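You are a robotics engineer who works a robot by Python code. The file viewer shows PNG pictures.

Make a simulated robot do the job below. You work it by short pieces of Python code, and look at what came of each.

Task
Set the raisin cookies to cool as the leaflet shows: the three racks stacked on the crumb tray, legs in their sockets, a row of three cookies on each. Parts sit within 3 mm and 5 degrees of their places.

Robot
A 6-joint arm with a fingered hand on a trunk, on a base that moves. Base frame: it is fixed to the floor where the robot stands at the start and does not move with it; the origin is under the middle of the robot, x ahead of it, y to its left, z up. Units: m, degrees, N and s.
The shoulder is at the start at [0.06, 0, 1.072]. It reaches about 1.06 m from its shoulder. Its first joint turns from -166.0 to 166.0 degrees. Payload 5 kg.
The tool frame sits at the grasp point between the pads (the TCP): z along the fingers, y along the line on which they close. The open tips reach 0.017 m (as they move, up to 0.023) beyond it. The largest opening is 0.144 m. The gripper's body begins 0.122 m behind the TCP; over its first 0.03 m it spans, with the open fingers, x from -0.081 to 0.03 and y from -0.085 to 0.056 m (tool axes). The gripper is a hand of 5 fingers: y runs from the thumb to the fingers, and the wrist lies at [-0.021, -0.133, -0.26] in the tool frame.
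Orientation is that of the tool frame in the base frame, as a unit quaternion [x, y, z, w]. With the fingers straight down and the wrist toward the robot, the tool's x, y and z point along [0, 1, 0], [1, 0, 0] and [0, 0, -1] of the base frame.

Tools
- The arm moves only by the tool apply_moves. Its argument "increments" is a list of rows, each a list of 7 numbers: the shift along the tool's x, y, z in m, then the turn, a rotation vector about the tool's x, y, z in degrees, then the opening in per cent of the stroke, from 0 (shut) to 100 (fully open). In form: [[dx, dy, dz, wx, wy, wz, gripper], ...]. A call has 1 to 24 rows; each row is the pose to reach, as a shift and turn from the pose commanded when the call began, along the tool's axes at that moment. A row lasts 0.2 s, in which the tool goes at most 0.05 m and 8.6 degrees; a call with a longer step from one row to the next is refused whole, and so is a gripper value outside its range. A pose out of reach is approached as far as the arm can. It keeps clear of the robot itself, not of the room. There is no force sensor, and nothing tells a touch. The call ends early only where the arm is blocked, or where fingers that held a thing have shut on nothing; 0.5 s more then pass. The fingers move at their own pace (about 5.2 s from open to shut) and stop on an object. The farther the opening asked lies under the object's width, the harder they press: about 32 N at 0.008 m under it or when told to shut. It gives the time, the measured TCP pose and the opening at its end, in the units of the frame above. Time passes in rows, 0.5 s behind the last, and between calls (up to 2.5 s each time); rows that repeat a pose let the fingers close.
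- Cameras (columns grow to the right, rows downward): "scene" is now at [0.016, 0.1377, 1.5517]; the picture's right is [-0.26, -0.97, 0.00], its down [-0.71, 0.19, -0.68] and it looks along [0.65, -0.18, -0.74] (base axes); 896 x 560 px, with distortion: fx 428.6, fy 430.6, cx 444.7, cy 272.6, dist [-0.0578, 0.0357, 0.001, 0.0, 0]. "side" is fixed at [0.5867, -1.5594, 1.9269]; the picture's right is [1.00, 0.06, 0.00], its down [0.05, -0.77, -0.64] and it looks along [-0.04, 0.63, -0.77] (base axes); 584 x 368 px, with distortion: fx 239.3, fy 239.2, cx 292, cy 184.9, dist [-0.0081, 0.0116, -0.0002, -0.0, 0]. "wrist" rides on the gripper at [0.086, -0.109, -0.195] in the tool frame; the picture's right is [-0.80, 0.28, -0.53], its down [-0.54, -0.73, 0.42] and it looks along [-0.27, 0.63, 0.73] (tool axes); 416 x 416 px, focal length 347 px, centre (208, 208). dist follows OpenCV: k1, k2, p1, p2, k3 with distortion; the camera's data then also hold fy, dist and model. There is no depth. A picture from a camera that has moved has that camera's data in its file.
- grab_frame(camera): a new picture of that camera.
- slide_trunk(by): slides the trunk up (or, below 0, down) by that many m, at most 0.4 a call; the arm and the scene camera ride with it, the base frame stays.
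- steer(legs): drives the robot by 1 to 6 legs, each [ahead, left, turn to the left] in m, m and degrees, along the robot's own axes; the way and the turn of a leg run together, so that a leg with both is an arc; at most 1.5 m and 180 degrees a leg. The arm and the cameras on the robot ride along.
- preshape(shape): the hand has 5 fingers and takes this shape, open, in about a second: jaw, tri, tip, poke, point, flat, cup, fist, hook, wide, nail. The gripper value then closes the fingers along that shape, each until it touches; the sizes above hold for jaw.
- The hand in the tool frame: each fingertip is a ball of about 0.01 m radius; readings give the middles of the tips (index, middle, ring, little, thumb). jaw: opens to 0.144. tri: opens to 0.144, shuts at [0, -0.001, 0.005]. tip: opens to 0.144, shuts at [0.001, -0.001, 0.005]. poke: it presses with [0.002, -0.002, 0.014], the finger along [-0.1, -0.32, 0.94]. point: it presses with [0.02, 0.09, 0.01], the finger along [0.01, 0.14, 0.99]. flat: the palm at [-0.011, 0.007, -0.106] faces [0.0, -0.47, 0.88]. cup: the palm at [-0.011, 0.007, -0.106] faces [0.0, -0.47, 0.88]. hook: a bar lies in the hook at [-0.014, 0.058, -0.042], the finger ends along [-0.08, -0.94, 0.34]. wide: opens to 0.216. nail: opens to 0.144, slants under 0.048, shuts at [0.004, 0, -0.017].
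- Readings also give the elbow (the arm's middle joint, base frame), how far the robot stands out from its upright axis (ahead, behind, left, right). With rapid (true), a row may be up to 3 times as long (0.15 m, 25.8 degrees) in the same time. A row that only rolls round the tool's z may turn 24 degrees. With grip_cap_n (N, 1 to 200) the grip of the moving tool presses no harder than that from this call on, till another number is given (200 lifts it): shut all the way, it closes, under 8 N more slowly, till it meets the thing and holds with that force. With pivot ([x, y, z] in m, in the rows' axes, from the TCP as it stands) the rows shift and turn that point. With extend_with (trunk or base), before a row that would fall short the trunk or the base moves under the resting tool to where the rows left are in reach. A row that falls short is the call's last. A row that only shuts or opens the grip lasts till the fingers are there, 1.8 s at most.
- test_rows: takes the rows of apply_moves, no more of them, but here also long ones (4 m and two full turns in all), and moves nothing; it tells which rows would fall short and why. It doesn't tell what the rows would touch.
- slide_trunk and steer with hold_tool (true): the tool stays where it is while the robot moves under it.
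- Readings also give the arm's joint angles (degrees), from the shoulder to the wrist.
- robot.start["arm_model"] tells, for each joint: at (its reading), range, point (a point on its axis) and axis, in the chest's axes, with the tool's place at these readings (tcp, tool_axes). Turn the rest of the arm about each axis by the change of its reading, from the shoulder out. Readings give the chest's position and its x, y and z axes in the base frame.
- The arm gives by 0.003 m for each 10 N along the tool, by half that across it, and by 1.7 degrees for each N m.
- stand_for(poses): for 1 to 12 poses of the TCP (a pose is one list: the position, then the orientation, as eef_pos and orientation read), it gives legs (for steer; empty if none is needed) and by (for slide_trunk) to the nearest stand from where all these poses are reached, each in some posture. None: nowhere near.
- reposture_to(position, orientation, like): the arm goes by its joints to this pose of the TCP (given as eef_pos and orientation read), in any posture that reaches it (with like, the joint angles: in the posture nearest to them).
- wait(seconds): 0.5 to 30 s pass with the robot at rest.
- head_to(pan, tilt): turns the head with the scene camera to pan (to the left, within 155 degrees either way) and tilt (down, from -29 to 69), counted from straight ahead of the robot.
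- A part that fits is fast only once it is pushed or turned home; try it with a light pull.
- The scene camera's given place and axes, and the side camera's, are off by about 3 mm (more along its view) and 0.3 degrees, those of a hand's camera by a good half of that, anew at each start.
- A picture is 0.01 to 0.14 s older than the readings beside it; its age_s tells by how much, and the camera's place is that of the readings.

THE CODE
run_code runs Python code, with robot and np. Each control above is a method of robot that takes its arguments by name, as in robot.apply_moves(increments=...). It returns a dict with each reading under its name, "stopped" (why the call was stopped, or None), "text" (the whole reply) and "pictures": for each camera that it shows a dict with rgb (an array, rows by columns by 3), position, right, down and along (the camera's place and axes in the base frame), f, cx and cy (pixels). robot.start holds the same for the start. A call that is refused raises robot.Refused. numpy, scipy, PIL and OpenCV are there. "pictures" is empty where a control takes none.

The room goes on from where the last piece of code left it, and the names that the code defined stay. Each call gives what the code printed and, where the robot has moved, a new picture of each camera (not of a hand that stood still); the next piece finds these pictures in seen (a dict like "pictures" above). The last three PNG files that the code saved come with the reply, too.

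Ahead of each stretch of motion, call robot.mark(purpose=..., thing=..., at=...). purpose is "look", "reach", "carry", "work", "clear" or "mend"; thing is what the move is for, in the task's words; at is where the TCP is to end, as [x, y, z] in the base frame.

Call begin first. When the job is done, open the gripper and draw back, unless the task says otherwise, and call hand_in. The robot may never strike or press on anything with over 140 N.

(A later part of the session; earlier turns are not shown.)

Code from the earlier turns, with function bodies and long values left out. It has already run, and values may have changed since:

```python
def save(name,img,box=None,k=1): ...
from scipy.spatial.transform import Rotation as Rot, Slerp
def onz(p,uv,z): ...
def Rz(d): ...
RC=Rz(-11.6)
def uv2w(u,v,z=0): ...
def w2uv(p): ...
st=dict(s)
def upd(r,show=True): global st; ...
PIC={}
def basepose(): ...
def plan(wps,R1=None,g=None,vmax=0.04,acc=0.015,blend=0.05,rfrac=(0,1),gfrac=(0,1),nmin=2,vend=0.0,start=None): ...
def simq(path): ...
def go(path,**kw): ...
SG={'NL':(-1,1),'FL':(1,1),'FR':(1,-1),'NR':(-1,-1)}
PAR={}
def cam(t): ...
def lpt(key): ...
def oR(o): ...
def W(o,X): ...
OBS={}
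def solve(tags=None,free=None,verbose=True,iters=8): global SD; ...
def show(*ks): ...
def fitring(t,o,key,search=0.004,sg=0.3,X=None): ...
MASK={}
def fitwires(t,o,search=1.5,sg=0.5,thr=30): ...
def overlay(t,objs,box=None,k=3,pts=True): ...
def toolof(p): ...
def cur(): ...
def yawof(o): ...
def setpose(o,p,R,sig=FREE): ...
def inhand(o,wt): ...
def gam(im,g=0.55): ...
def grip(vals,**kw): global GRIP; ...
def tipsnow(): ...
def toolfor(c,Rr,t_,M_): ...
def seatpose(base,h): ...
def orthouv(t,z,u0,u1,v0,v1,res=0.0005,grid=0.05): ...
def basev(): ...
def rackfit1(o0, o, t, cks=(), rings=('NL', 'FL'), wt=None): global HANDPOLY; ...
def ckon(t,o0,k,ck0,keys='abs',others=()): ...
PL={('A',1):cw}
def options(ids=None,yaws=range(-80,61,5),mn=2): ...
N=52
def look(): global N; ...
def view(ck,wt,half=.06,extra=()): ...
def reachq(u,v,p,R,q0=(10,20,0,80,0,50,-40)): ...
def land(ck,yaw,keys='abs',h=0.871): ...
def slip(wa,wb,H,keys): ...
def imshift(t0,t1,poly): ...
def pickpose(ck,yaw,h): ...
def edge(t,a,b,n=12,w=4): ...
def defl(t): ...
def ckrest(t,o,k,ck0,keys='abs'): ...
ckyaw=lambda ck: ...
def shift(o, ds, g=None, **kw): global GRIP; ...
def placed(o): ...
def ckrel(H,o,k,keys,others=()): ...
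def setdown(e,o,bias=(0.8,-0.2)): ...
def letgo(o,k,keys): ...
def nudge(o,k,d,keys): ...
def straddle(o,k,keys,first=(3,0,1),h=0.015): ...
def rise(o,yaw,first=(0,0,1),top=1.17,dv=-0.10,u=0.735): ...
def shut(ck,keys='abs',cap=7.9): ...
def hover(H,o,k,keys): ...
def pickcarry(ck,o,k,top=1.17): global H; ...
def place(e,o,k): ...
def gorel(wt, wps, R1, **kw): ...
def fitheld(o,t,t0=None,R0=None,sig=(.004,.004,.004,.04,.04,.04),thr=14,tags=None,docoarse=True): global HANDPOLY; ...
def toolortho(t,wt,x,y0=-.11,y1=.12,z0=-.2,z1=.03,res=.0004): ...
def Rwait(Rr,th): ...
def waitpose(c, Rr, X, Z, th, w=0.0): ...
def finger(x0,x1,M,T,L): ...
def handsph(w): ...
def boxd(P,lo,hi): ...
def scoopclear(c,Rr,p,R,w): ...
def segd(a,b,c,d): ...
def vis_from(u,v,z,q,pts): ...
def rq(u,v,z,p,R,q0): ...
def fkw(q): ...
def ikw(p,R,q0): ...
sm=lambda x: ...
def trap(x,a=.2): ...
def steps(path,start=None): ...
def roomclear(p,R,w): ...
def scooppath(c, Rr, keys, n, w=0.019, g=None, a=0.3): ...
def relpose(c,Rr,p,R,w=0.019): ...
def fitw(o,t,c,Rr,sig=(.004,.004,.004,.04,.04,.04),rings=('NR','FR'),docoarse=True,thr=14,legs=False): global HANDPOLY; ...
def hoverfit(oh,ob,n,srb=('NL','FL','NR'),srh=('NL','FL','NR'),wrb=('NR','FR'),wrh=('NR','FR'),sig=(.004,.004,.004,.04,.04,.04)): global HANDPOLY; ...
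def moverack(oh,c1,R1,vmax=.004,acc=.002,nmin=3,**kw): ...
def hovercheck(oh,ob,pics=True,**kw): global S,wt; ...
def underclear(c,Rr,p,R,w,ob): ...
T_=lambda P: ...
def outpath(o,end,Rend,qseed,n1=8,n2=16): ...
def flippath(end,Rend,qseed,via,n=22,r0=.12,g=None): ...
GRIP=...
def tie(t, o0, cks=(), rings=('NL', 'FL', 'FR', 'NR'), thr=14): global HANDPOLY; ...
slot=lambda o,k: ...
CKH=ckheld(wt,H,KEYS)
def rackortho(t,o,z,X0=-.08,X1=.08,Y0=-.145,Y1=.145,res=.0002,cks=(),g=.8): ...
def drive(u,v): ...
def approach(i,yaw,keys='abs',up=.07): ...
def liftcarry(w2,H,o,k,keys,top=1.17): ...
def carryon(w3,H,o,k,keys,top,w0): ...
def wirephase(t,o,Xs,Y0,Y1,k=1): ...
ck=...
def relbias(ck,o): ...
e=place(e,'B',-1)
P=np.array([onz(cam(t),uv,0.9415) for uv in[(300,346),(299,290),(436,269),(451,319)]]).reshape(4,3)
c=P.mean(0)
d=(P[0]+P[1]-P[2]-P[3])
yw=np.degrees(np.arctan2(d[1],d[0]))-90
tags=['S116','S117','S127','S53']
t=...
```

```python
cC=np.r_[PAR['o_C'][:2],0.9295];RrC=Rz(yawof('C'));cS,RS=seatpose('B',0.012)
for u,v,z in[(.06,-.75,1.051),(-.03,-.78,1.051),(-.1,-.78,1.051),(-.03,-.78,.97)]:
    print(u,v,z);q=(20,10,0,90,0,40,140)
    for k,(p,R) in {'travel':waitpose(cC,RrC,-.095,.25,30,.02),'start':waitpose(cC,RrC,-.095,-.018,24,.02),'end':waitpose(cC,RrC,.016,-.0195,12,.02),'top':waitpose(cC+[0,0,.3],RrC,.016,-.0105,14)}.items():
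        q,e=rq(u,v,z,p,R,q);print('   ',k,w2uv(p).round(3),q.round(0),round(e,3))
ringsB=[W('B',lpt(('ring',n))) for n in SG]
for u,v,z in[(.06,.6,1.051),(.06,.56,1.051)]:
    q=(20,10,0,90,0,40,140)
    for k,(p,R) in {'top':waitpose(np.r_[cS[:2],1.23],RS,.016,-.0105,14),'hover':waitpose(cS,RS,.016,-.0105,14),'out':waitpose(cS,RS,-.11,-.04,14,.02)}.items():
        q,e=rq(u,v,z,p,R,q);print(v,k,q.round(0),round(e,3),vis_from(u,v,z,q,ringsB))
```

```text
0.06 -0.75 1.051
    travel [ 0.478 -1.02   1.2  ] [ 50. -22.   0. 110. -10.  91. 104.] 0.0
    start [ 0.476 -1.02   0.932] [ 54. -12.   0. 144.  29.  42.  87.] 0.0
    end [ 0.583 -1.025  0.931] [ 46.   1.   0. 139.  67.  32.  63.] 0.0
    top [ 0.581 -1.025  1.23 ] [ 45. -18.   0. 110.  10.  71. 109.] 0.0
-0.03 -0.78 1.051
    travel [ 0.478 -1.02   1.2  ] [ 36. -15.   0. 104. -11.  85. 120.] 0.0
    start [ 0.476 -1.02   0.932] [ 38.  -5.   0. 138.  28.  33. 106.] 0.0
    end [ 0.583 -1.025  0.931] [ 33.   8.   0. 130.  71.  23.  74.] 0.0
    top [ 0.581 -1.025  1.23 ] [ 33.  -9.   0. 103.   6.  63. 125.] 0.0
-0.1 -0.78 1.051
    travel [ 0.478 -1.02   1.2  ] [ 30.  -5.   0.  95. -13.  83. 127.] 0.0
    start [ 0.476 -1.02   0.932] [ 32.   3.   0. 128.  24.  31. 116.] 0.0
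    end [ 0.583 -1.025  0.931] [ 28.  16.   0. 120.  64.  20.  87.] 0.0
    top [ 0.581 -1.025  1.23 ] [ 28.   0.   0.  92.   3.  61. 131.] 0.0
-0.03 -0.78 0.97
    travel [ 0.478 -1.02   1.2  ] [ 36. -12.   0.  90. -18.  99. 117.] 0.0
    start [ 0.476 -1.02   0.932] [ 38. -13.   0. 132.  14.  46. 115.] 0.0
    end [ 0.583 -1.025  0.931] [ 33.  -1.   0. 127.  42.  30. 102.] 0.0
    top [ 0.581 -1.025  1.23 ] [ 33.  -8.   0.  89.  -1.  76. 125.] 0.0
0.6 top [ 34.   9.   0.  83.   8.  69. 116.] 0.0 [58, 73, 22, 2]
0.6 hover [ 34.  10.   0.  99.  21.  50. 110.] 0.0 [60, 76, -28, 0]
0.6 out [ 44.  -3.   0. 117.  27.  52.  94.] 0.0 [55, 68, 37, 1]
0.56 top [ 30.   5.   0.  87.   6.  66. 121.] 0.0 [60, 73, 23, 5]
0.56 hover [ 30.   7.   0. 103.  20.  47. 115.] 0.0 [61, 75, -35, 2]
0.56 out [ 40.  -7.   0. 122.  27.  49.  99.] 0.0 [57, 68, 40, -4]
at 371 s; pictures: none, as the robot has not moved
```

```python
p0,R0=cur();pu=p0+RC@[-.025,0,.115];robot.mark(purpose='clear',thing='raisin cookie',at=pu.tolist())
p1=p0+oR('B')@[-.0008,0,.001]
r=go([(p1,R0,GRIP)]+plan([p1+[0,0,.05],pu],vmax=.04,acc=.01,blend=.025,start=(p1,R0)));wt=look();S='S%d'%N
tie(wt,'B',list(PL.values()))
for k in(0,-1): PL[('B',k)]=ckrest(wt,'B',k,PL[('B',k)],'abs')
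save('a.png',rackortho(wt,'B',0,res=.00025));save('b.png',rackortho(S,'B',0,res=.00025))
```

```text
t 373.9 rows 9 pos [0.7637, 0.1014, 1.1179] err mm [ 2.2  0.3 -0.5] rot err [-0.09  0.08 -0.04] w 0.0448 q [-5.5, 0.4, 0.0, 98.9, -14.2, 49.9, -11.2] chest [0.1177, 0.1708, 1.0511]
W136 tied 57 81 med res 0.31 moved [-0.9  1.2  0.1] [ 0.22 -0.19 -0.02]
   cookie 0 [-1.   0.4 -0. ] yaw -88.9
   cookie -1 [-1.   0.6  0. ] yaw -86.0
at 374 s; pictures: scene, wrist, side, a.png, b.png
```

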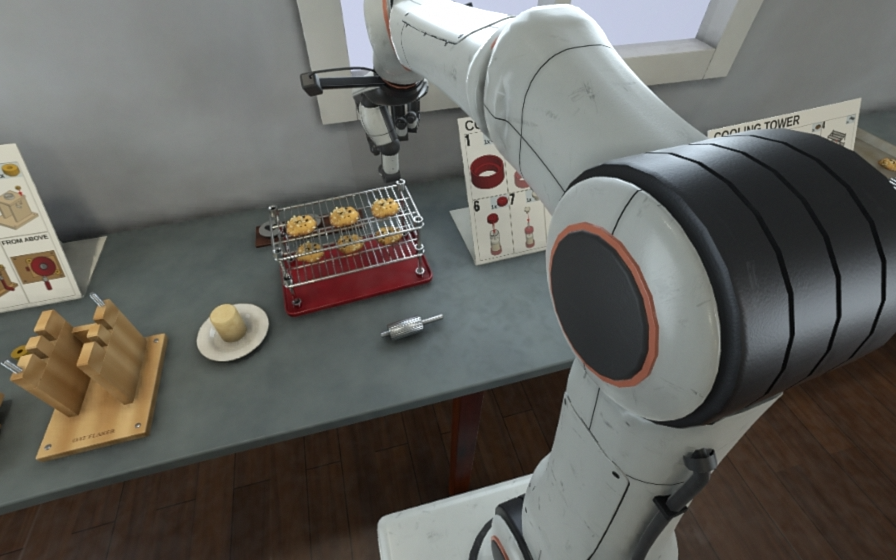

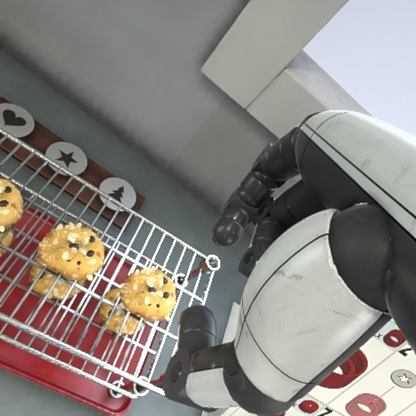

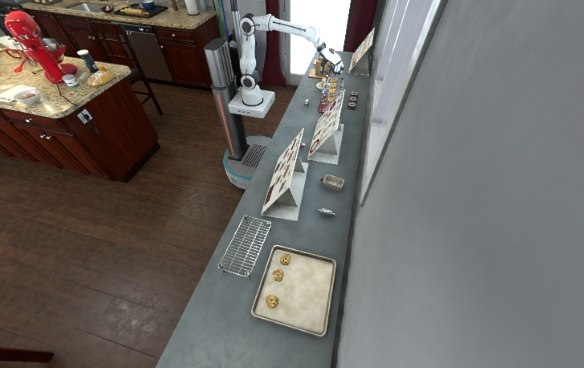

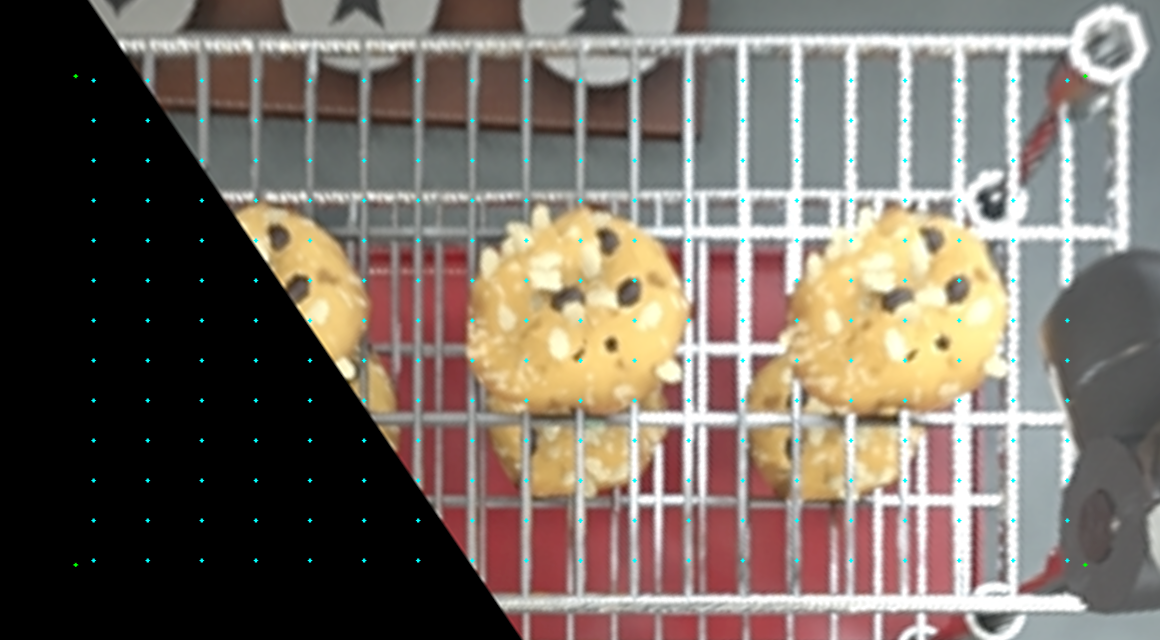

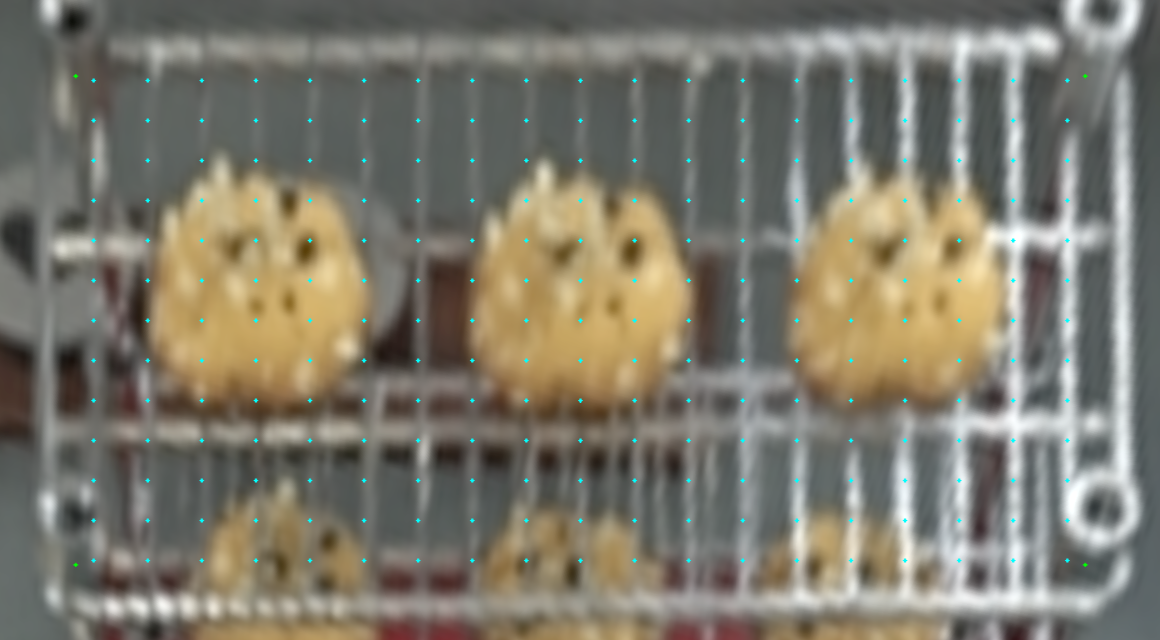

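```python
def leafclear(p,R,w,zs=1.025):
    Sp,nf=handsph(w);P=Sp[:,:3]@R.T+p;r=Sp[:,3];U=P@RC
    return {k:int(1000*(boxd(U,a,b)-r).min()) for k,(a,b) in dict(press=([.69,-.33,.86],[.95,.10,1.13]),tower=([.54,-.8,.86],[.8,-.38,1.13]),stack=([.665,.19,.86],[.825,.475,zs])).items()}
b=basev();end=uv2w(b[0]+.57,b[1]-.14,1.215);Rend=Rwait(RrC,24);p0,R0=cur()
path=flippath(end,Rend,(25,-5,0,100,-10,80,130),[p0+[0,0,.05]+(end-p0)*.2],24,.0);path=[(p,R,13.5) for p,R,g in path];print(len(path),steps(path));Q_=simq(path)
for k,((p,R,g),q) in enumerate(zip(path,Q_)):
    if k%2: print(w2uv(p).round(3),leafclear(p,R,max(.02,.144*(1-k*.2/5.2))),q)
```

```text
q end [ 17. -17.   0. 107. -12.  74. 142.] 0.0
24 (np.float64(0.013), np.float64(9.1))
[0.726 0.248 1.125] {'press': 77, 'tower': 547, 'stack': 84} [ -5.  -0.   0.  99. -15.  51.  -7.   0.]
[0.722 0.237 1.143] {'press': 54, 'tower': 517, 'stack': 97} [ -2.  -1.   0.  98. -14.  55.   4.   0.]
[0.717 0.224 1.165] {'press': 36, 'tower': 487, 'stack': 112} [  0.  -3.   0.  98. -14.  59.  18.   0.]
[0.71  0.205 1.181] {'press': 24, 'tower': 461, 'stack': 124} [  3.  -6.   0.  99. -14.  61.  31.   0.]
[0.701 0.183 1.191] {'press': 19, 'tower': 442, 'stack': 131} [  7.  -8.   0. 101. -13.  63.  45.   0.]
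[0.692 0.159 1.197] {'press': 19, 'tower': 431, 'stack': 135} [ 10. -11.   0. 103. -12.  65.  60.   0.]
[0.683 0.135 1.201] {'press': 24, 'tower': 416, 'stack': 140} [ 12. -13.   0. 106. -11.  66.  74.   0.]
[0.674 0.111 1.205] {'press': 34, 'tower': 400, 'stack': 148} [ 15. -15.   0. 107. -11.  68.  90.   0.]
[0.665 0.087 1.209] {'press': 46, 'tower': 393, 'stack': 160} [ 16. -17.   0. 108. -11.  70. 105.   0.]
[0.657 0.068 1.212] {'press': 56, 'tower': 398, 'stack': 171} [ 17. -17.   0. 108. -11.  72. 122.   0.]
[0.653 0.056 1.214] {'press': 63, 'tower': 409, 'stack': 181} [ 17. -17.   0. 107. -12.  73. 137.   0.]
[0.651 0.051 1.215] {'press': 67, 'tower': 412, 'stack': 186} [ 17. -17.   0. 107. -12.  74. 142.   0.]
at 374 s; pictures: none, as the robot has not moved
```

```python
end=uv2w(b[0]+.58,b[1]-.14,1.22);Rend=Rz(13)@Rwait(RrC,26)
path=flippath(end,Rend,(25,-5,0,100,-10,80,130),[p0+[0,0,.085]+(end-p0)*.1],24,.0);path=[(p,R,13.5) for p,R,g in path];print(len(path),steps(path))
cl=[leafclear(p,R,max(.02,.144*(1-k*.2/5.2))) for k,(p,R,g) in enumerate(path)];cl={k:min(c[k] for c in cl) for k in cl[0]};print(cl,roomclear(*path[-1][:2],.02))
if steps(path)[1]<8.55 and min(cl.values())>30:
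    robot.mark(purpose='reach',thing='third rack',at=waitpose(cC,RrC,.016,-.0105,12)[0].tolist())
    r=upd(robot.preshape(shape='jaw'),show=False);GRIP=100
    r=go(path);wt=look();print(st['fingertips'],tipsnow().round(4).tolist())
```

```text
q end [ 22. -12.   0. 101.  -8.  82. 120.] 0.0
24 (np.float64(0.014), np.float64(8.6))
{'press': 37, 'tower': 384, 'stack': 81} {'wall': 335, 'oat': 792, 'stand': 635, 'low': 311}
at 374 s; pictures: none, as the robot has not moved
```

```python
Rend=Rz(18)@Rwait(RrC,28)
path=flippath(end,Rend,(25,-5,0,100,-10,80,130),[p0+[0,0,.085]+(end-p0)*.1],24,.0);path=[(p,R,13.5) for p,R,g in path];print(len(path),steps(path))
cl=[leafclear(p,R,max(.02,.144*(1-k*.2/5.2))) for k,(p,R,g) in enumerate(path)];cl={k:min(c[k] for c in cl) for k in cl[0]};print(cl,roomclear(*path[-1][:2],.02))
if steps(path)[1]<8.55 and min(cl.values())>30:
    robot.mark(purpose='reach',thing='third rack',at=waitpose(cC,RrC,.016,-.0105,12)[0].tolist())
    r=upd(robot.preshape(shape='jaw'),show=False);GRIP=100
    r=go(path);wt=look();print(st['fingertips'],tipsnow().round(4).tolist())
    if r and not r['stopped'] and st['grip_width']<.03:
        r=drive(-0.04,-0.80);print(basev());wt=look()
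```

```text
q end [ 23. -10.   0.  98.  -9.  87. 113.] 0.0
24 (np.float64(0.014), np.float64(8.4))
{'press': 38, 'tower': 378, 'stack': 81} {'wall': 335, 'oat': 797, 'stand': 639, 'low': 314}
t 380.6 rows 24 pos [0.6565, -0.0832, 1.2199] err mm [-0.8  1.1 -0. ] rot err [0.36 0.11 0.16] w 0.0189 q [23.6, -9.2, 0.0, 97.1, -8.7, 87.3, 111.9] chest [0.1167, 0.1718, 1.0509]
[[0.008, 0.02, 0.0043], [-0.0163, 0.0201, 0.0054], [-0.039, 0.0197, 0.0008], [-0.0618, 0.0245, -0.0172], [0.0001, -0.0218, 0.0047]] [[0.009, 0.0188, 0.0049], [-0.014, 0.0195, 0.006], [-0.0385, 0.0195, -0.0], [-0.0607, 0.023, -0.0169], [0.0011, -0.0221, 0.0053]]
{'stopped': None, 't': 385.8, 'eef_pos': [0.3291, -1.0091, 1.2195], 'orientation': [0.626, -0.586, 0.349, -0.378], 'grip_width': 0.0189, 'joint angles': [23.6, -9.2, 0.0, 97.1, -8.7, 87.3, 111.8], 'robot x, y, heading': [-0.2131, -0.7541, -13.3], 'chest position': [-0.2107, -0.7526, 1.0516]}
[-0.0551 -0.7796]
at 386 s; pictures: scene, wrist, side
```

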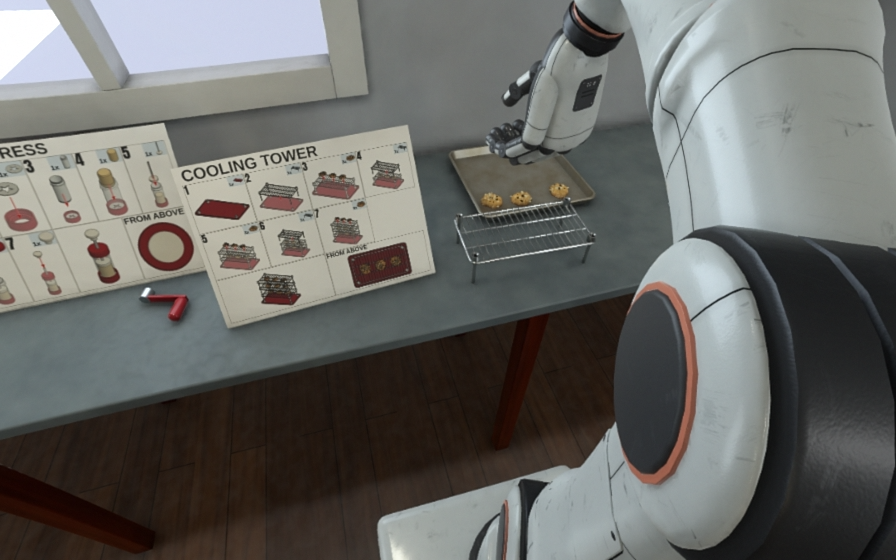

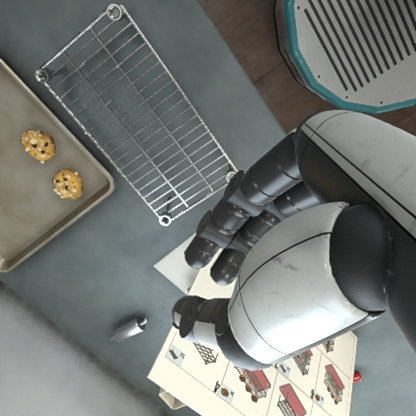

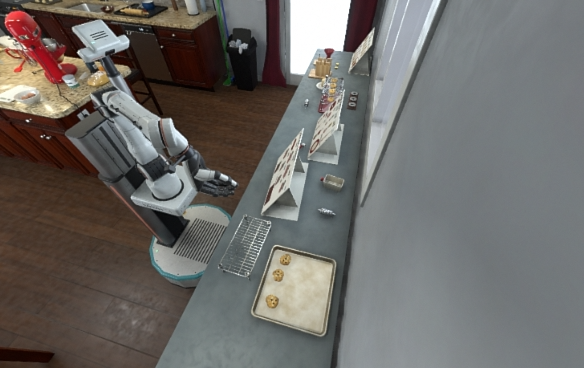

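```python
p0,R0=cur();p1,R1=waitpose(cC,RrC,-.090,-.0195,20,.019)
path=plan([p1+RrC@[-.012,0,.045],p1],R1,vmax=.04,acc=.010,blend=.03,rfrac=(0,.85));print(len(path),steps(path));Q_=simq(path)
for (p,R,g),q in list(zip(path,Q_))[::2]: print({k:v for k,v in scoopclear(cC,RrC,p,R,.019).items() if k in('counter','fingers','thumb')},leafclear(p,R,.02)['tower'],q)
r=go(path);wt=look();fitw('Ch',wt,cC,RrC,sig=(.004,.004,.003,.01,.01,.03),rings=('NR','FR','NL'),docoarse=False)
save('a.png',overlay(wt,['Ch'],k=2,pts=False))
```

```text
13 (np.float64(0.0398), np.float64(2.7))
{'counter': 310, 'fingers': 243, 'thumb': 290} 108 [ 24. -10.   0.  98.  -8.  86. 112.   0.]
{'counter': 270, 'fingers': 206, 'thumb': 253} 104 [ 26. -12.   0. 106.  -4.  78. 114.   0.]
{'counter': 199, 'fingers': 141, 'thumb': 184} 125 [ 30. -13.   0. 118.   4.  64. 114.   0.]
{'counter': 125, 'fingers': 77, 'thumb': 113} 153 [ 34. -12.   0. 128.  15.  49. 112.   0.]
{'counter': 67, 'fingers': 32, 'thumb': 59} 172 [ 36.  -9.   0. 135.  27.  38. 106.   0.]
{'counter': 30, 'fingers': 13, 'thumb': 23} 171 [ 36.  -4.   0. 137.  37.  30. 101.   0.]
{'counter': 17, 'fingers': 15, 'thumb': 9} 170 [ 35.  -2.   0. 137.  41.  28.  98.   0.]
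t 388.6 rows 13 pos [0.2644, -1.0968, 0.9299] err mm [ 1.2  0.3 -1.1] rot err [ 0.08 -0.24 -0.26] w 0.019 q [35.4, -1.7, 0.0, 136.8, 41.7, 28.0, 97.3] chest [-0.2108, -0.7529, 1.0516]
81 med res 0.54
o_Ch [  356.85 -1094.79   929.5      0.23    -0.04   -14.17] +- [0.25 0.07 0.17 0.1  0.08 0.11]
tips in rack [[-91.1, -31.0, -20.3], [-89.8, -8.0, -21.0], [-94.0, 16.1, -18.9], [-112.5, 38.9, -17.4], [-76.5, -23.1, 18.8]] {'X': -0.086, 'Y': -0.023, 'Z': -0.0115, 'pitch': 19.83, 'yaw': -0.25, 'roll': 0.1}
at 389 s; pictures: scene, wrist, side, a.png
```

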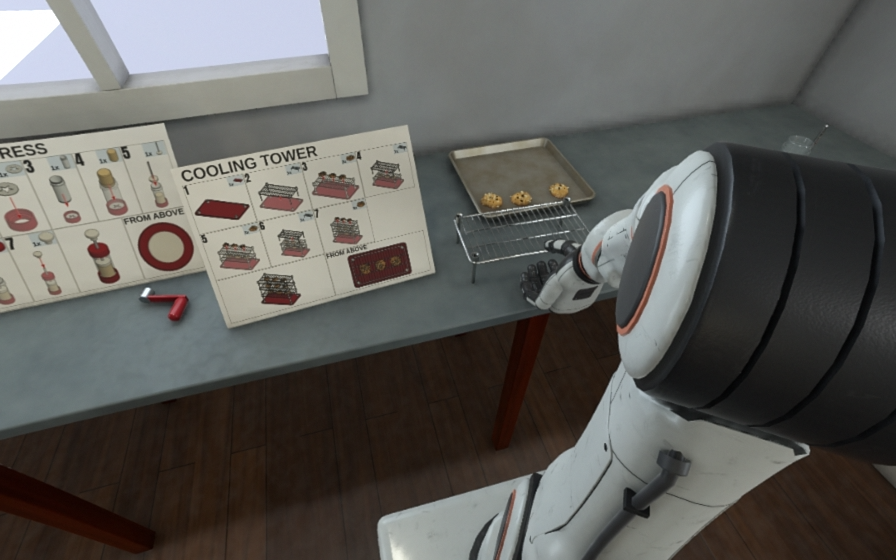

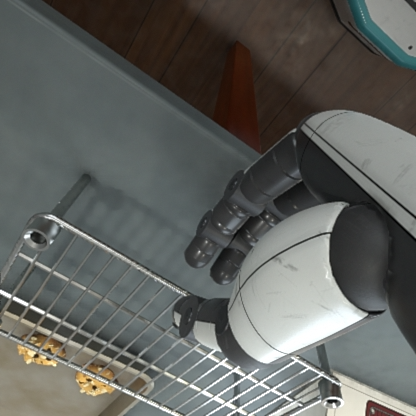

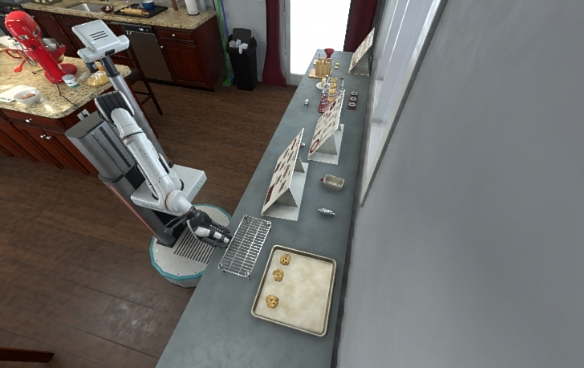

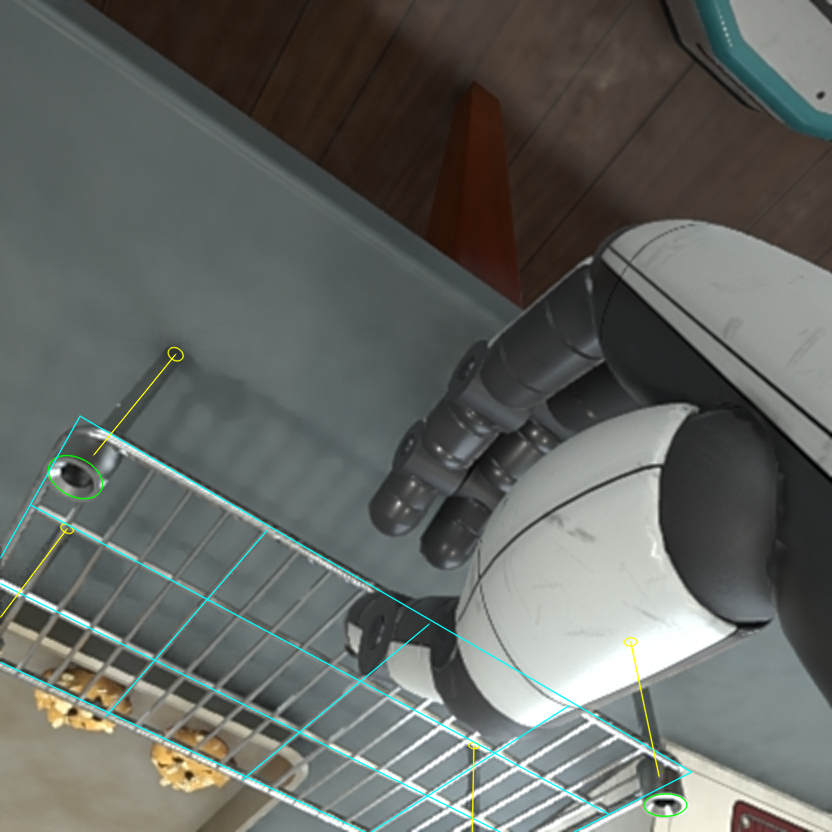

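```python
path=scooppath(cC,RrC,[(-.090,-.0195,20),(-.05,-.020,16.5),(-.02,-.0195,14.2),(.0165,-.0195,13)],11,a=.3)
print([(lambda d:(d['counter'],d['fingers'],d['thumb']))(scoopclear(cC,RrC,p,R,.019)) for p,R,g in path])
r=go(path);wt=look();fitw('Ch',wt,cC,RrC,rings=('NR','FR','FL'))
rp=relpose(PAR['o_Ch'][:3],oR('Ch'),*toolof(PIC[wt]),0)
if abs(rp['X']-.0175)<.004 and abs(rp['Z']+.0105)<.003 and np.linalg.norm(PAR['o_Ch'][:2]-cC[:2])<.005:
    r=grip([0],grip_cap_n=5);wt=look();fitw('Ch',wt,PAR['o_Ch'][:3],oR('Ch'),rings=('NR','FR','FL'));t_,M_=inhand('Ch',wt)
    robot.mark(purpose='carry',thing='third rack',at=toolfor(*seatpose('B',-.0104),t_,M_)[0].tolist())
    p0,R0=cur();r=go(plan([p0+[0,0,.028]],vmax=.01,acc=.004));wt=look()
    p,R=toolof(PIC[wt]);fitw('Ch',wt,p+R@t_,R@M_,rings=('NR','FR'))
save('a.png',overlay(wt,['Ch'],k=2,pts=False))
```

```text
[(15, 14, 7), (14, 10, 6), (14, 8, 6), (13, 7, 7), (12, 4, 7), (12, 5, 8), (11, 6, 8), (11, 5, 8), (10, 2, 8), (10, -1, 8), (10, -2, 8)]
t 391.3 rows 11 pos [0.3659, -1.1224, 0.9305] err mm [ 0.9 -0.2  1.1] rot err [-0.15  0.1  -0.12] w 0.019 q [29.1, 10.8, 0.0, 125.9, 64.1, 21.5, 83.9] chest [-0.2106, -0.753, 1.0516]
39 med res 0.61
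o_Ch [  358.64 -1095.32   929.76     0.33    -0.22   -14.56] +- [0.17 0.06 0.15 0.06 0.11 0.05]
tips in rack [[13.6, -31.5, -18.6], [14.7, -8.5, -19.3], [10.0, 15.5, -17.9], [-10.2, 36.2, -18.5], [23.5, -23.2, 21.9]] {'X': 0.0175, 'Y': -0.0234, 'Z': -0.0093, 'pitch': 13.28, 'yaw': 0.28, 'roll': 0.49}
t 392.6 None w 0.0034 [[0.0091, 0.0105, 0.0054], [-0.0157, 0.0108, 0.0052], [-0.0395, 0.0133, -0.0002], [-0.06, 0.0257, -0.0177], [0.0002, -0.0123, 0.0044]]
41 med res 0.62
o_Ch [  358.42 -1095.46   931.29     0.24    -1.49   -14.15] +- [0.17 0.06 0.14 0.06 0.11 0.06]
tips in rack [[16.7, -32.4, -11.9], [16.5, -7.6, -12.3], [10.7, 16.2, -13.5], [-9.3, 36.7, -21.2], [21.5, -23.4, 10.3]] {'X': 0.0174, 'Y': -0.0233, 'Z': -0.0117, 'pitch': 14.64, 'yaw': -0.15, 'roll': 0.36}
t 394.1 rows 6 pos [0.3628, -1.1216, 0.9571] err mm [-4.1 -1.2 -0.7] rot err [-0.06 -0.04  0.04] w 0.0033 q [29.4, 7.5, 0.0, 125.2, 53.2, 23.7, 94.1] chest [-0.2105, -0.753, 1.0516]
27 med res 0.4
o_Ch [  354.38 -1096.57   958.44    -0.17    -1.66   -14.4 ] +- [0.17 0.07 0.15 0.06 0.11 0.07]
tips in rack [[16.8, -32.4, -12.1], [16.8, -7.8, -13.0], [11.6, 16.4, -13.7], [-9.9, 36.5, -21.7], [21.6, -23.5, 10.2]] {'X': 0.0175, 'Y': -0.0233, 'Z': -0.0117, 'pitch': 14.75, 'yaw': 0.14, 'roll': -0.01}
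at 394 s; pictures: scene, wrist, side, a.png
```

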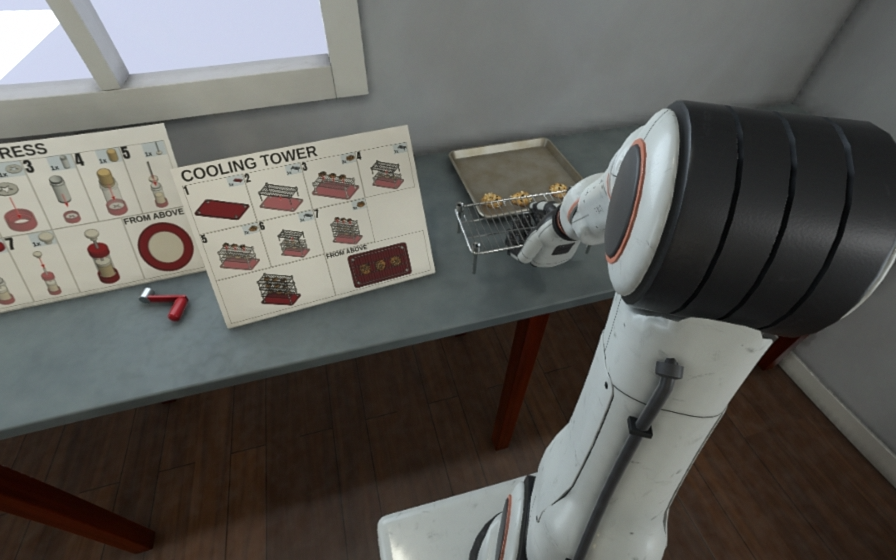

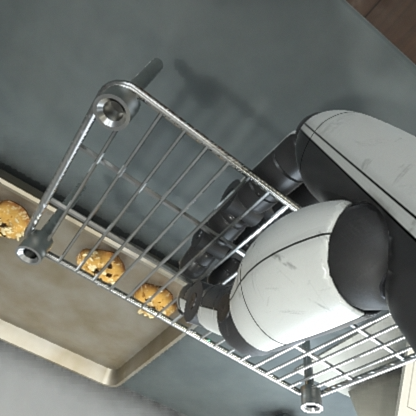

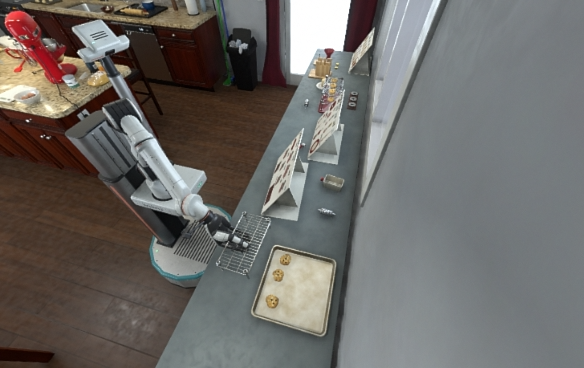

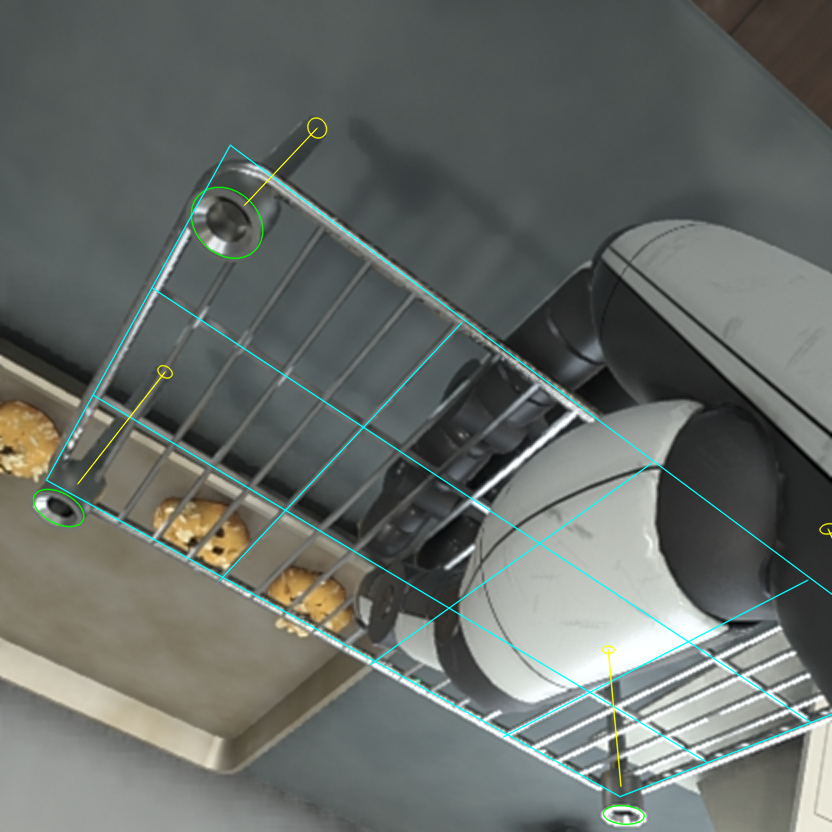

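```python
t_,M_=inhand('Ch',wt);bp,hd=basepose();cT=np.r_[bp,0]+Rz(hd)@[.685,-.247,1.235];RT=Rz(-8.35+hd+11.6)
pT,RtT=toolfor(cT,RT,t_,M_);p0,R0=cur();path=plan([p0+[0,0,.08],pT],RtT,vmax=.035,acc=.008);print(len(path),steps(path),w2uv(cT))
r=go(path);wt=look();p,R=toolof(PIC[wt]);fitw('Ch',wt,p+R@t_,R@M_,rings=('NR','FR'));fz=min(W('Ch',lpt(('foot',n)))[2] for n in SG);print(fz)
if r and not r['stopped'] and fz>1.155 and np.linalg.norm(inhand('Ch',wt)[0]-t_)<.003:
    r=drive(.06,.58);print(basev());wt=look();p,R=toolof(PIC[wt]);fitw('Ch',wt,p+R@t_,R@M_,rings=('NR','FR'))
save('a.png',overlay(wt,['Ch'],k=2,pts=False))
```

```text
14 (np.float64(0.0344), np.float64(0.5)) [ 0.6239 -1.0439  1.235 ]
t 398.1 rows 14 pos [0.4155, -1.1717, 1.2332] err mm [ 3.4  2.3 -0.6] rot err [0.06 0.14 0.4 ] w 0.003 q [31.3, 8.0, 0.0, 82.8, 5.5, 69.1, 118.8] chest [-0.2106, -0.7537, 1.0512]
22 med res 0.64
o_Ch [  404.59 -1146.03  1234.29     0.56    -0.34    -8.86] +- [0.23 0.09 0.21 0.09 0.14 0.09]
tips in rack [[16.2, -32.4, -11.8], [16.2, -7.5, -13.0], [11.1, 15.9, -12.4], [-9.9, 36.6, -21.9], [21.3, -23.3, 10.4]] {'X': 0.017, 'Y': -0.0233, 'Z': -0.0116, 'pitch': 15.23, 'yaw': -0.38, 'roll': 0.51}
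1.1643436503857896
{'stopped': None, 't': 404.9, 'eef_pos': [0.8148, 0.1469, 1.2334], 'orientation': [-0.519, 0.599, -0.461, 0.399], 'grip_width': 0.0014, 'joint angles': [31.2, 7.9, 0.0, 82.9, 5.4, 69.1, 118.9], 'robot x, y, heading': [0.1798, 0.5558, -11.9], 'chest position': [0.1817, 0.5542, 1.0522]}
[0.0666 0.5794]
51 med res 0.78
o_Ch [ 804.92  170.9  1231.96    0.36    0.29   -7.42] +- [0.19 0.05 0.14 0.06 0.1  0.06]
tips in rack [[15.0, -30.9, -11.3], [15.1, -7.3, -13.1], [9.9, 16.4, -11.8], [-10.9, 37.2, -21.4], [19.6, -23.0, 11.0]] {'X': 0.0155, 'Y': -0.0229, 'Z': -0.0109, 'pitch': 14.65, 'yaw': -0.75, 'roll': 0.41}
at 405 s; pictures: scene, wrist, side, a.png
```

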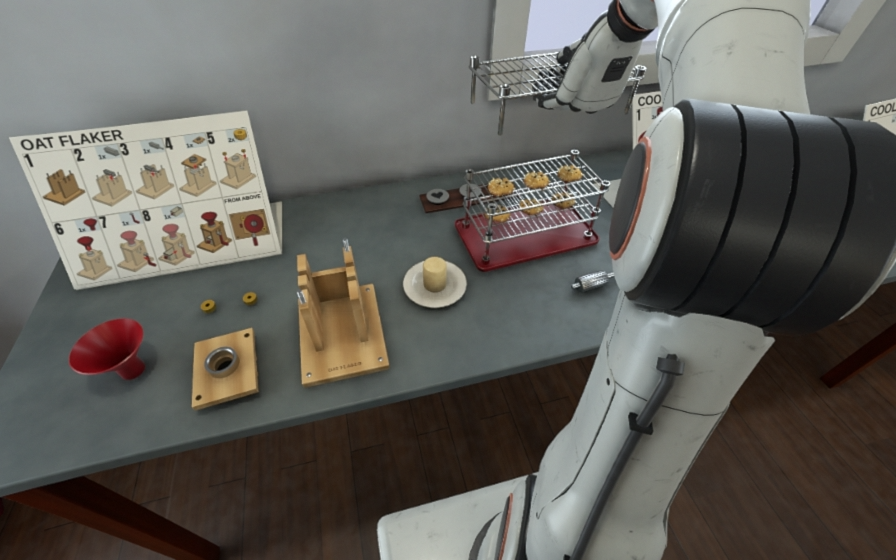

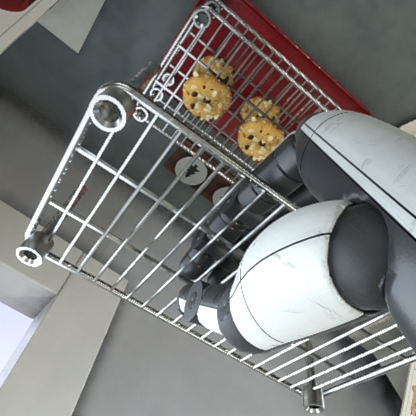

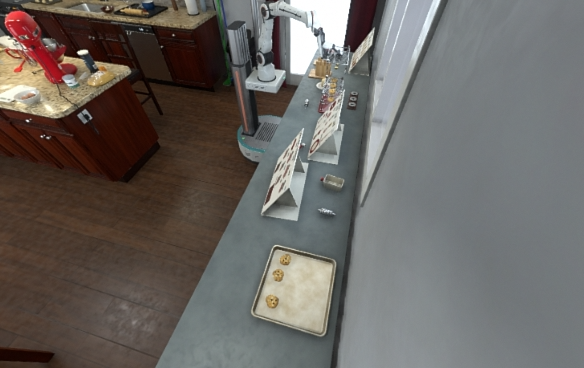

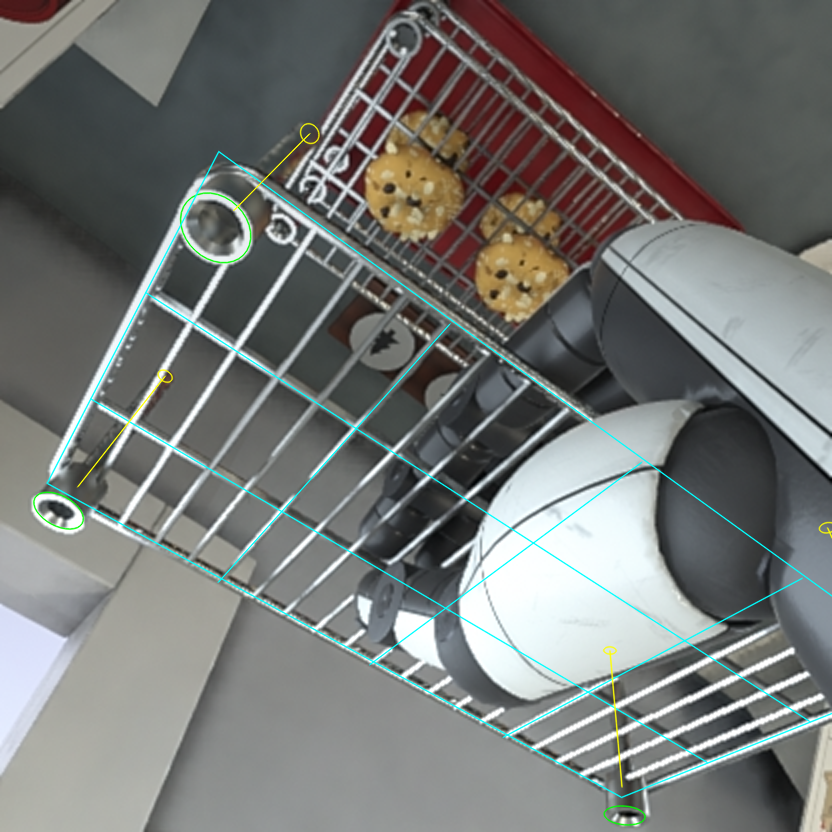

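```python
SREF='S%d'%N
t_,M_=inhand('Ch',wt);cS,RS=seatpose('B',0.008);ph_,Rh=toolfor(cS,RS,t_,M_)
r=go(plan([ph_+[0,0,.04],ph_],Rh,vmax=.03,acc=.007,blend=.03,rfrac=(0,.7)));hovercheck('Ch','B',srh=('NL',),srb=('NL','FL'))
```

```text
t 407.1 rows 10 pos [0.8084, 0.1508, 1.0973] err mm [ 1.5 -0.3  2.4] rot err [ 0.23 -0.12 -0.08] w 0.0025 q [31.1, 8.1, 0.0, 101.9, 19.2, 47.8, 114.7] chest [0.1818, 0.5543, 1.0522]
50 med res 0.78
o_Ch [ 798.26  175.68 1098.1     0.18   -0.23   -8.17] +- [0.18 0.06 0.14 0.06 0.11 0.06]
tips in rack [[15.3, -31.4, -11.4], [15.5, -7.4, -11.5], [10.4, 15.9, -11.8], [-10.3, 36.8, -21.3], [20.0, -23.5, 11.0]] {'X': 0.0158, 'Y': -0.0234, 'Z': -0.011, 'pitch': 14.8, 'yaw': -1.01, 'roll': 0.35}
rms {'S145': 0.44, 'W145': 1.22}
[[0.0, 0.0], [0.2, 0.2], [0.4, 0.0], [0.0, 0.2], [0.0, -0.4], [-0.2, -0.4], [1.2, -0.6]]
cam corr [[-0.26, 0.58, -0.57, -0.02, -0.03, 0.12], [0.77, 0.9, -0.48, 0.09, 0.16, 0.1]]
o_Ch [ 797.78  177.01 1098.61    0.28   -0.05   -8.17] +- [0.36 0.24 0.46 0.16 0.18 0.12]
NL [ 0.   1.7 11.5]
FL [ 0.   2.1 11.6]
FR [ 0.8  2.1 10.4]
NR [ 0.8  1.7 10.3]
at 407 s; pictures: scene, wrist, side, a.png, c.png
```

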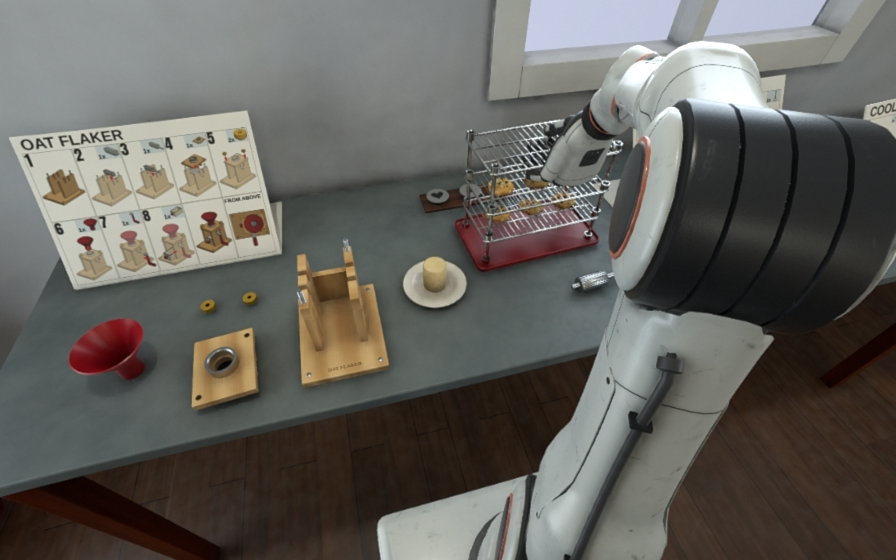

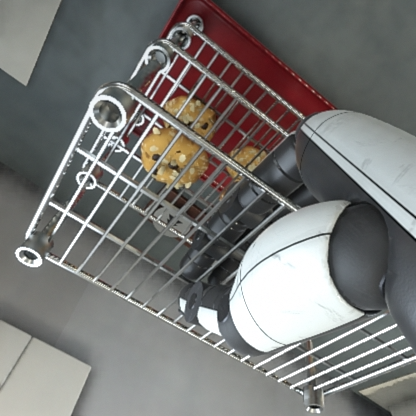

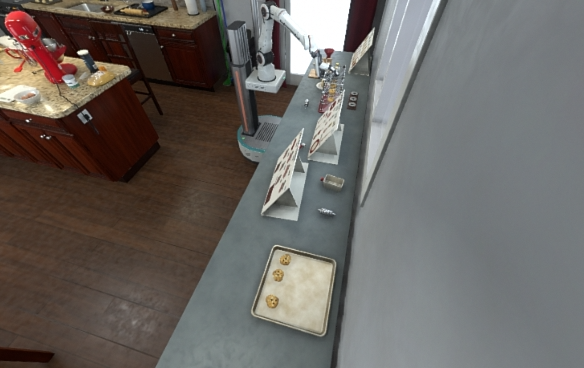

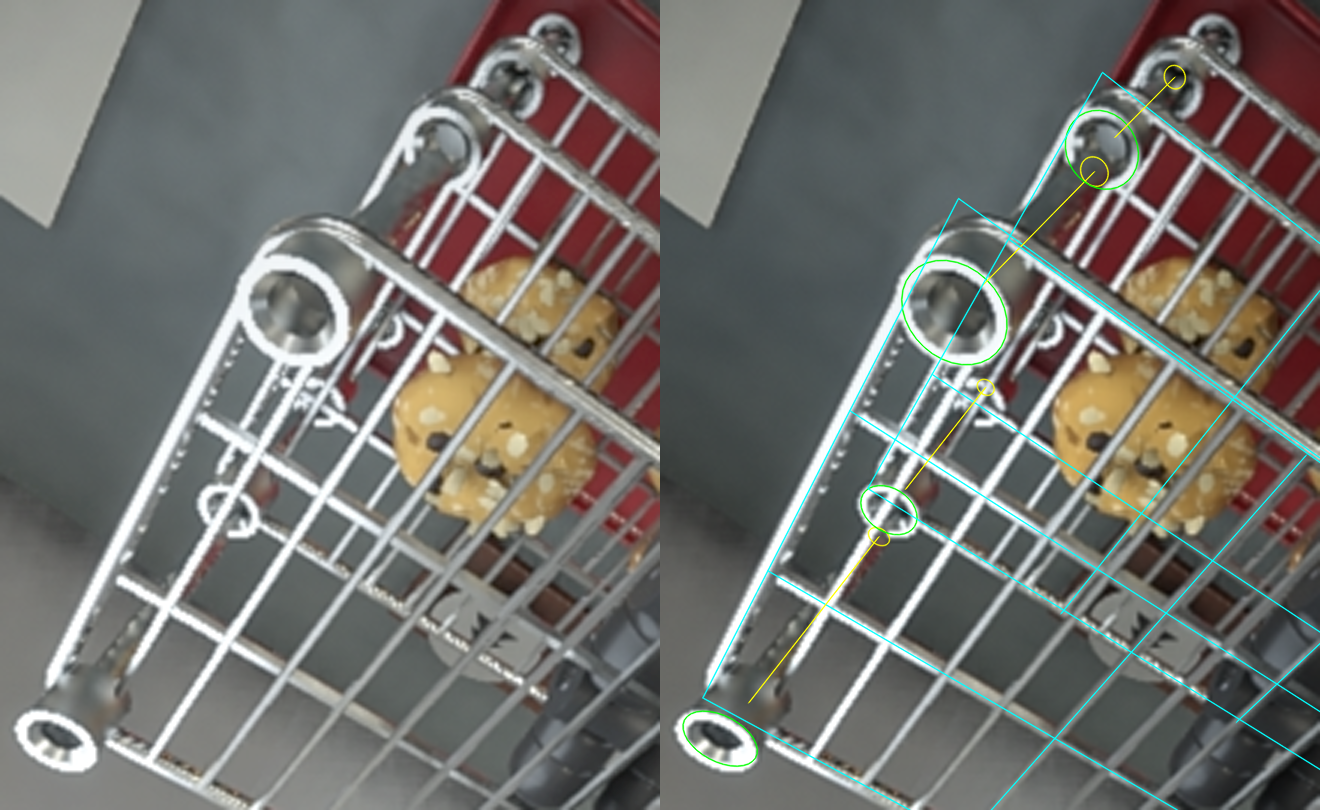

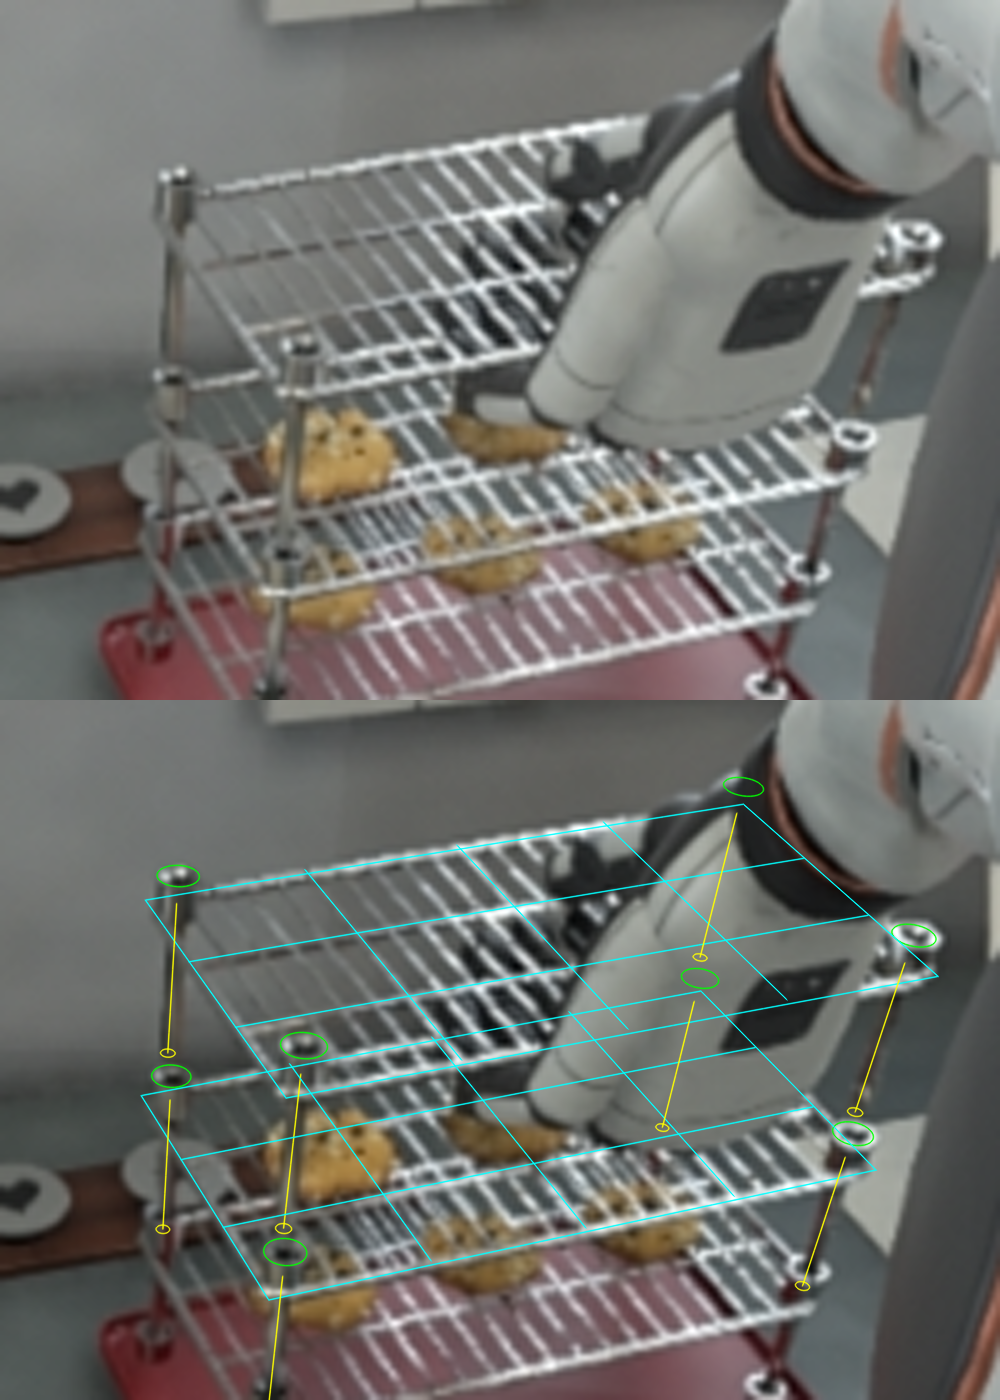

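```python
r=shift('B',[(-.2,-.5,-1.5),(-.4,-1,-4.5),(-.4,-1,-7.8),(-.4,-1,-10.8),(-.4,-1,-13.6),(-.4,-1,-16.3),(-.4,-1,-18.6),(-.4,-1,-20.2),(-.4,-1,-20.9)]);hovercheck('Ch','B',srh=('NL',),srb=('NR','FL'))
```

```text
t 409.0 None 0.0026
52 med res 0.63
o_Ch [ 796.78  175.51 1077.45    0.     -0.27   -8.12] +- [0.23 0.06 0.15 0.07 0.11 0.07]
tips in rack [[16.0, -31.2, -11.0], [15.8, -7.4, -11.7], [10.7, 15.9, -11.9], [-10.1, 36.8, -21.4], [20.3, -23.6, 10.7]] {'X': 0.0161, 'Y': -0.0234, 'Z': -0.0113, 'pitch': 14.99, 'yaw': -1.11, 'roll': 0.2}
rms {'S146': 0.82, 'W146': 1.13}
[[0.0, 0.0], [0.2, 0.0], [0.0, -0.6], [0.0, 3.0], [0.4, -1.0], [0.0, -0.4], [1.0, -0.6]]
cam corr [[0.22, -0.15, 1.1, -0.02, 0.03, 0.03], [-0.21, 0.67, -1.83, -0.03, 0.2, -0.06]]
o_Ch [ 795.8   176.11 1079.36    0.1    -0.22   -7.93] +- [0.37 0.21 0.47 0.16 0.2  0.13]
NL [-2.1  0.1 -8.3]
FL [-2.1  1.  -7.8]
FR [-0.3  1.  -8.3]
NR [-0.2  0.1 -8.7]
at 409 s; pictures: scene, wrist, side, a.png, c.png
```

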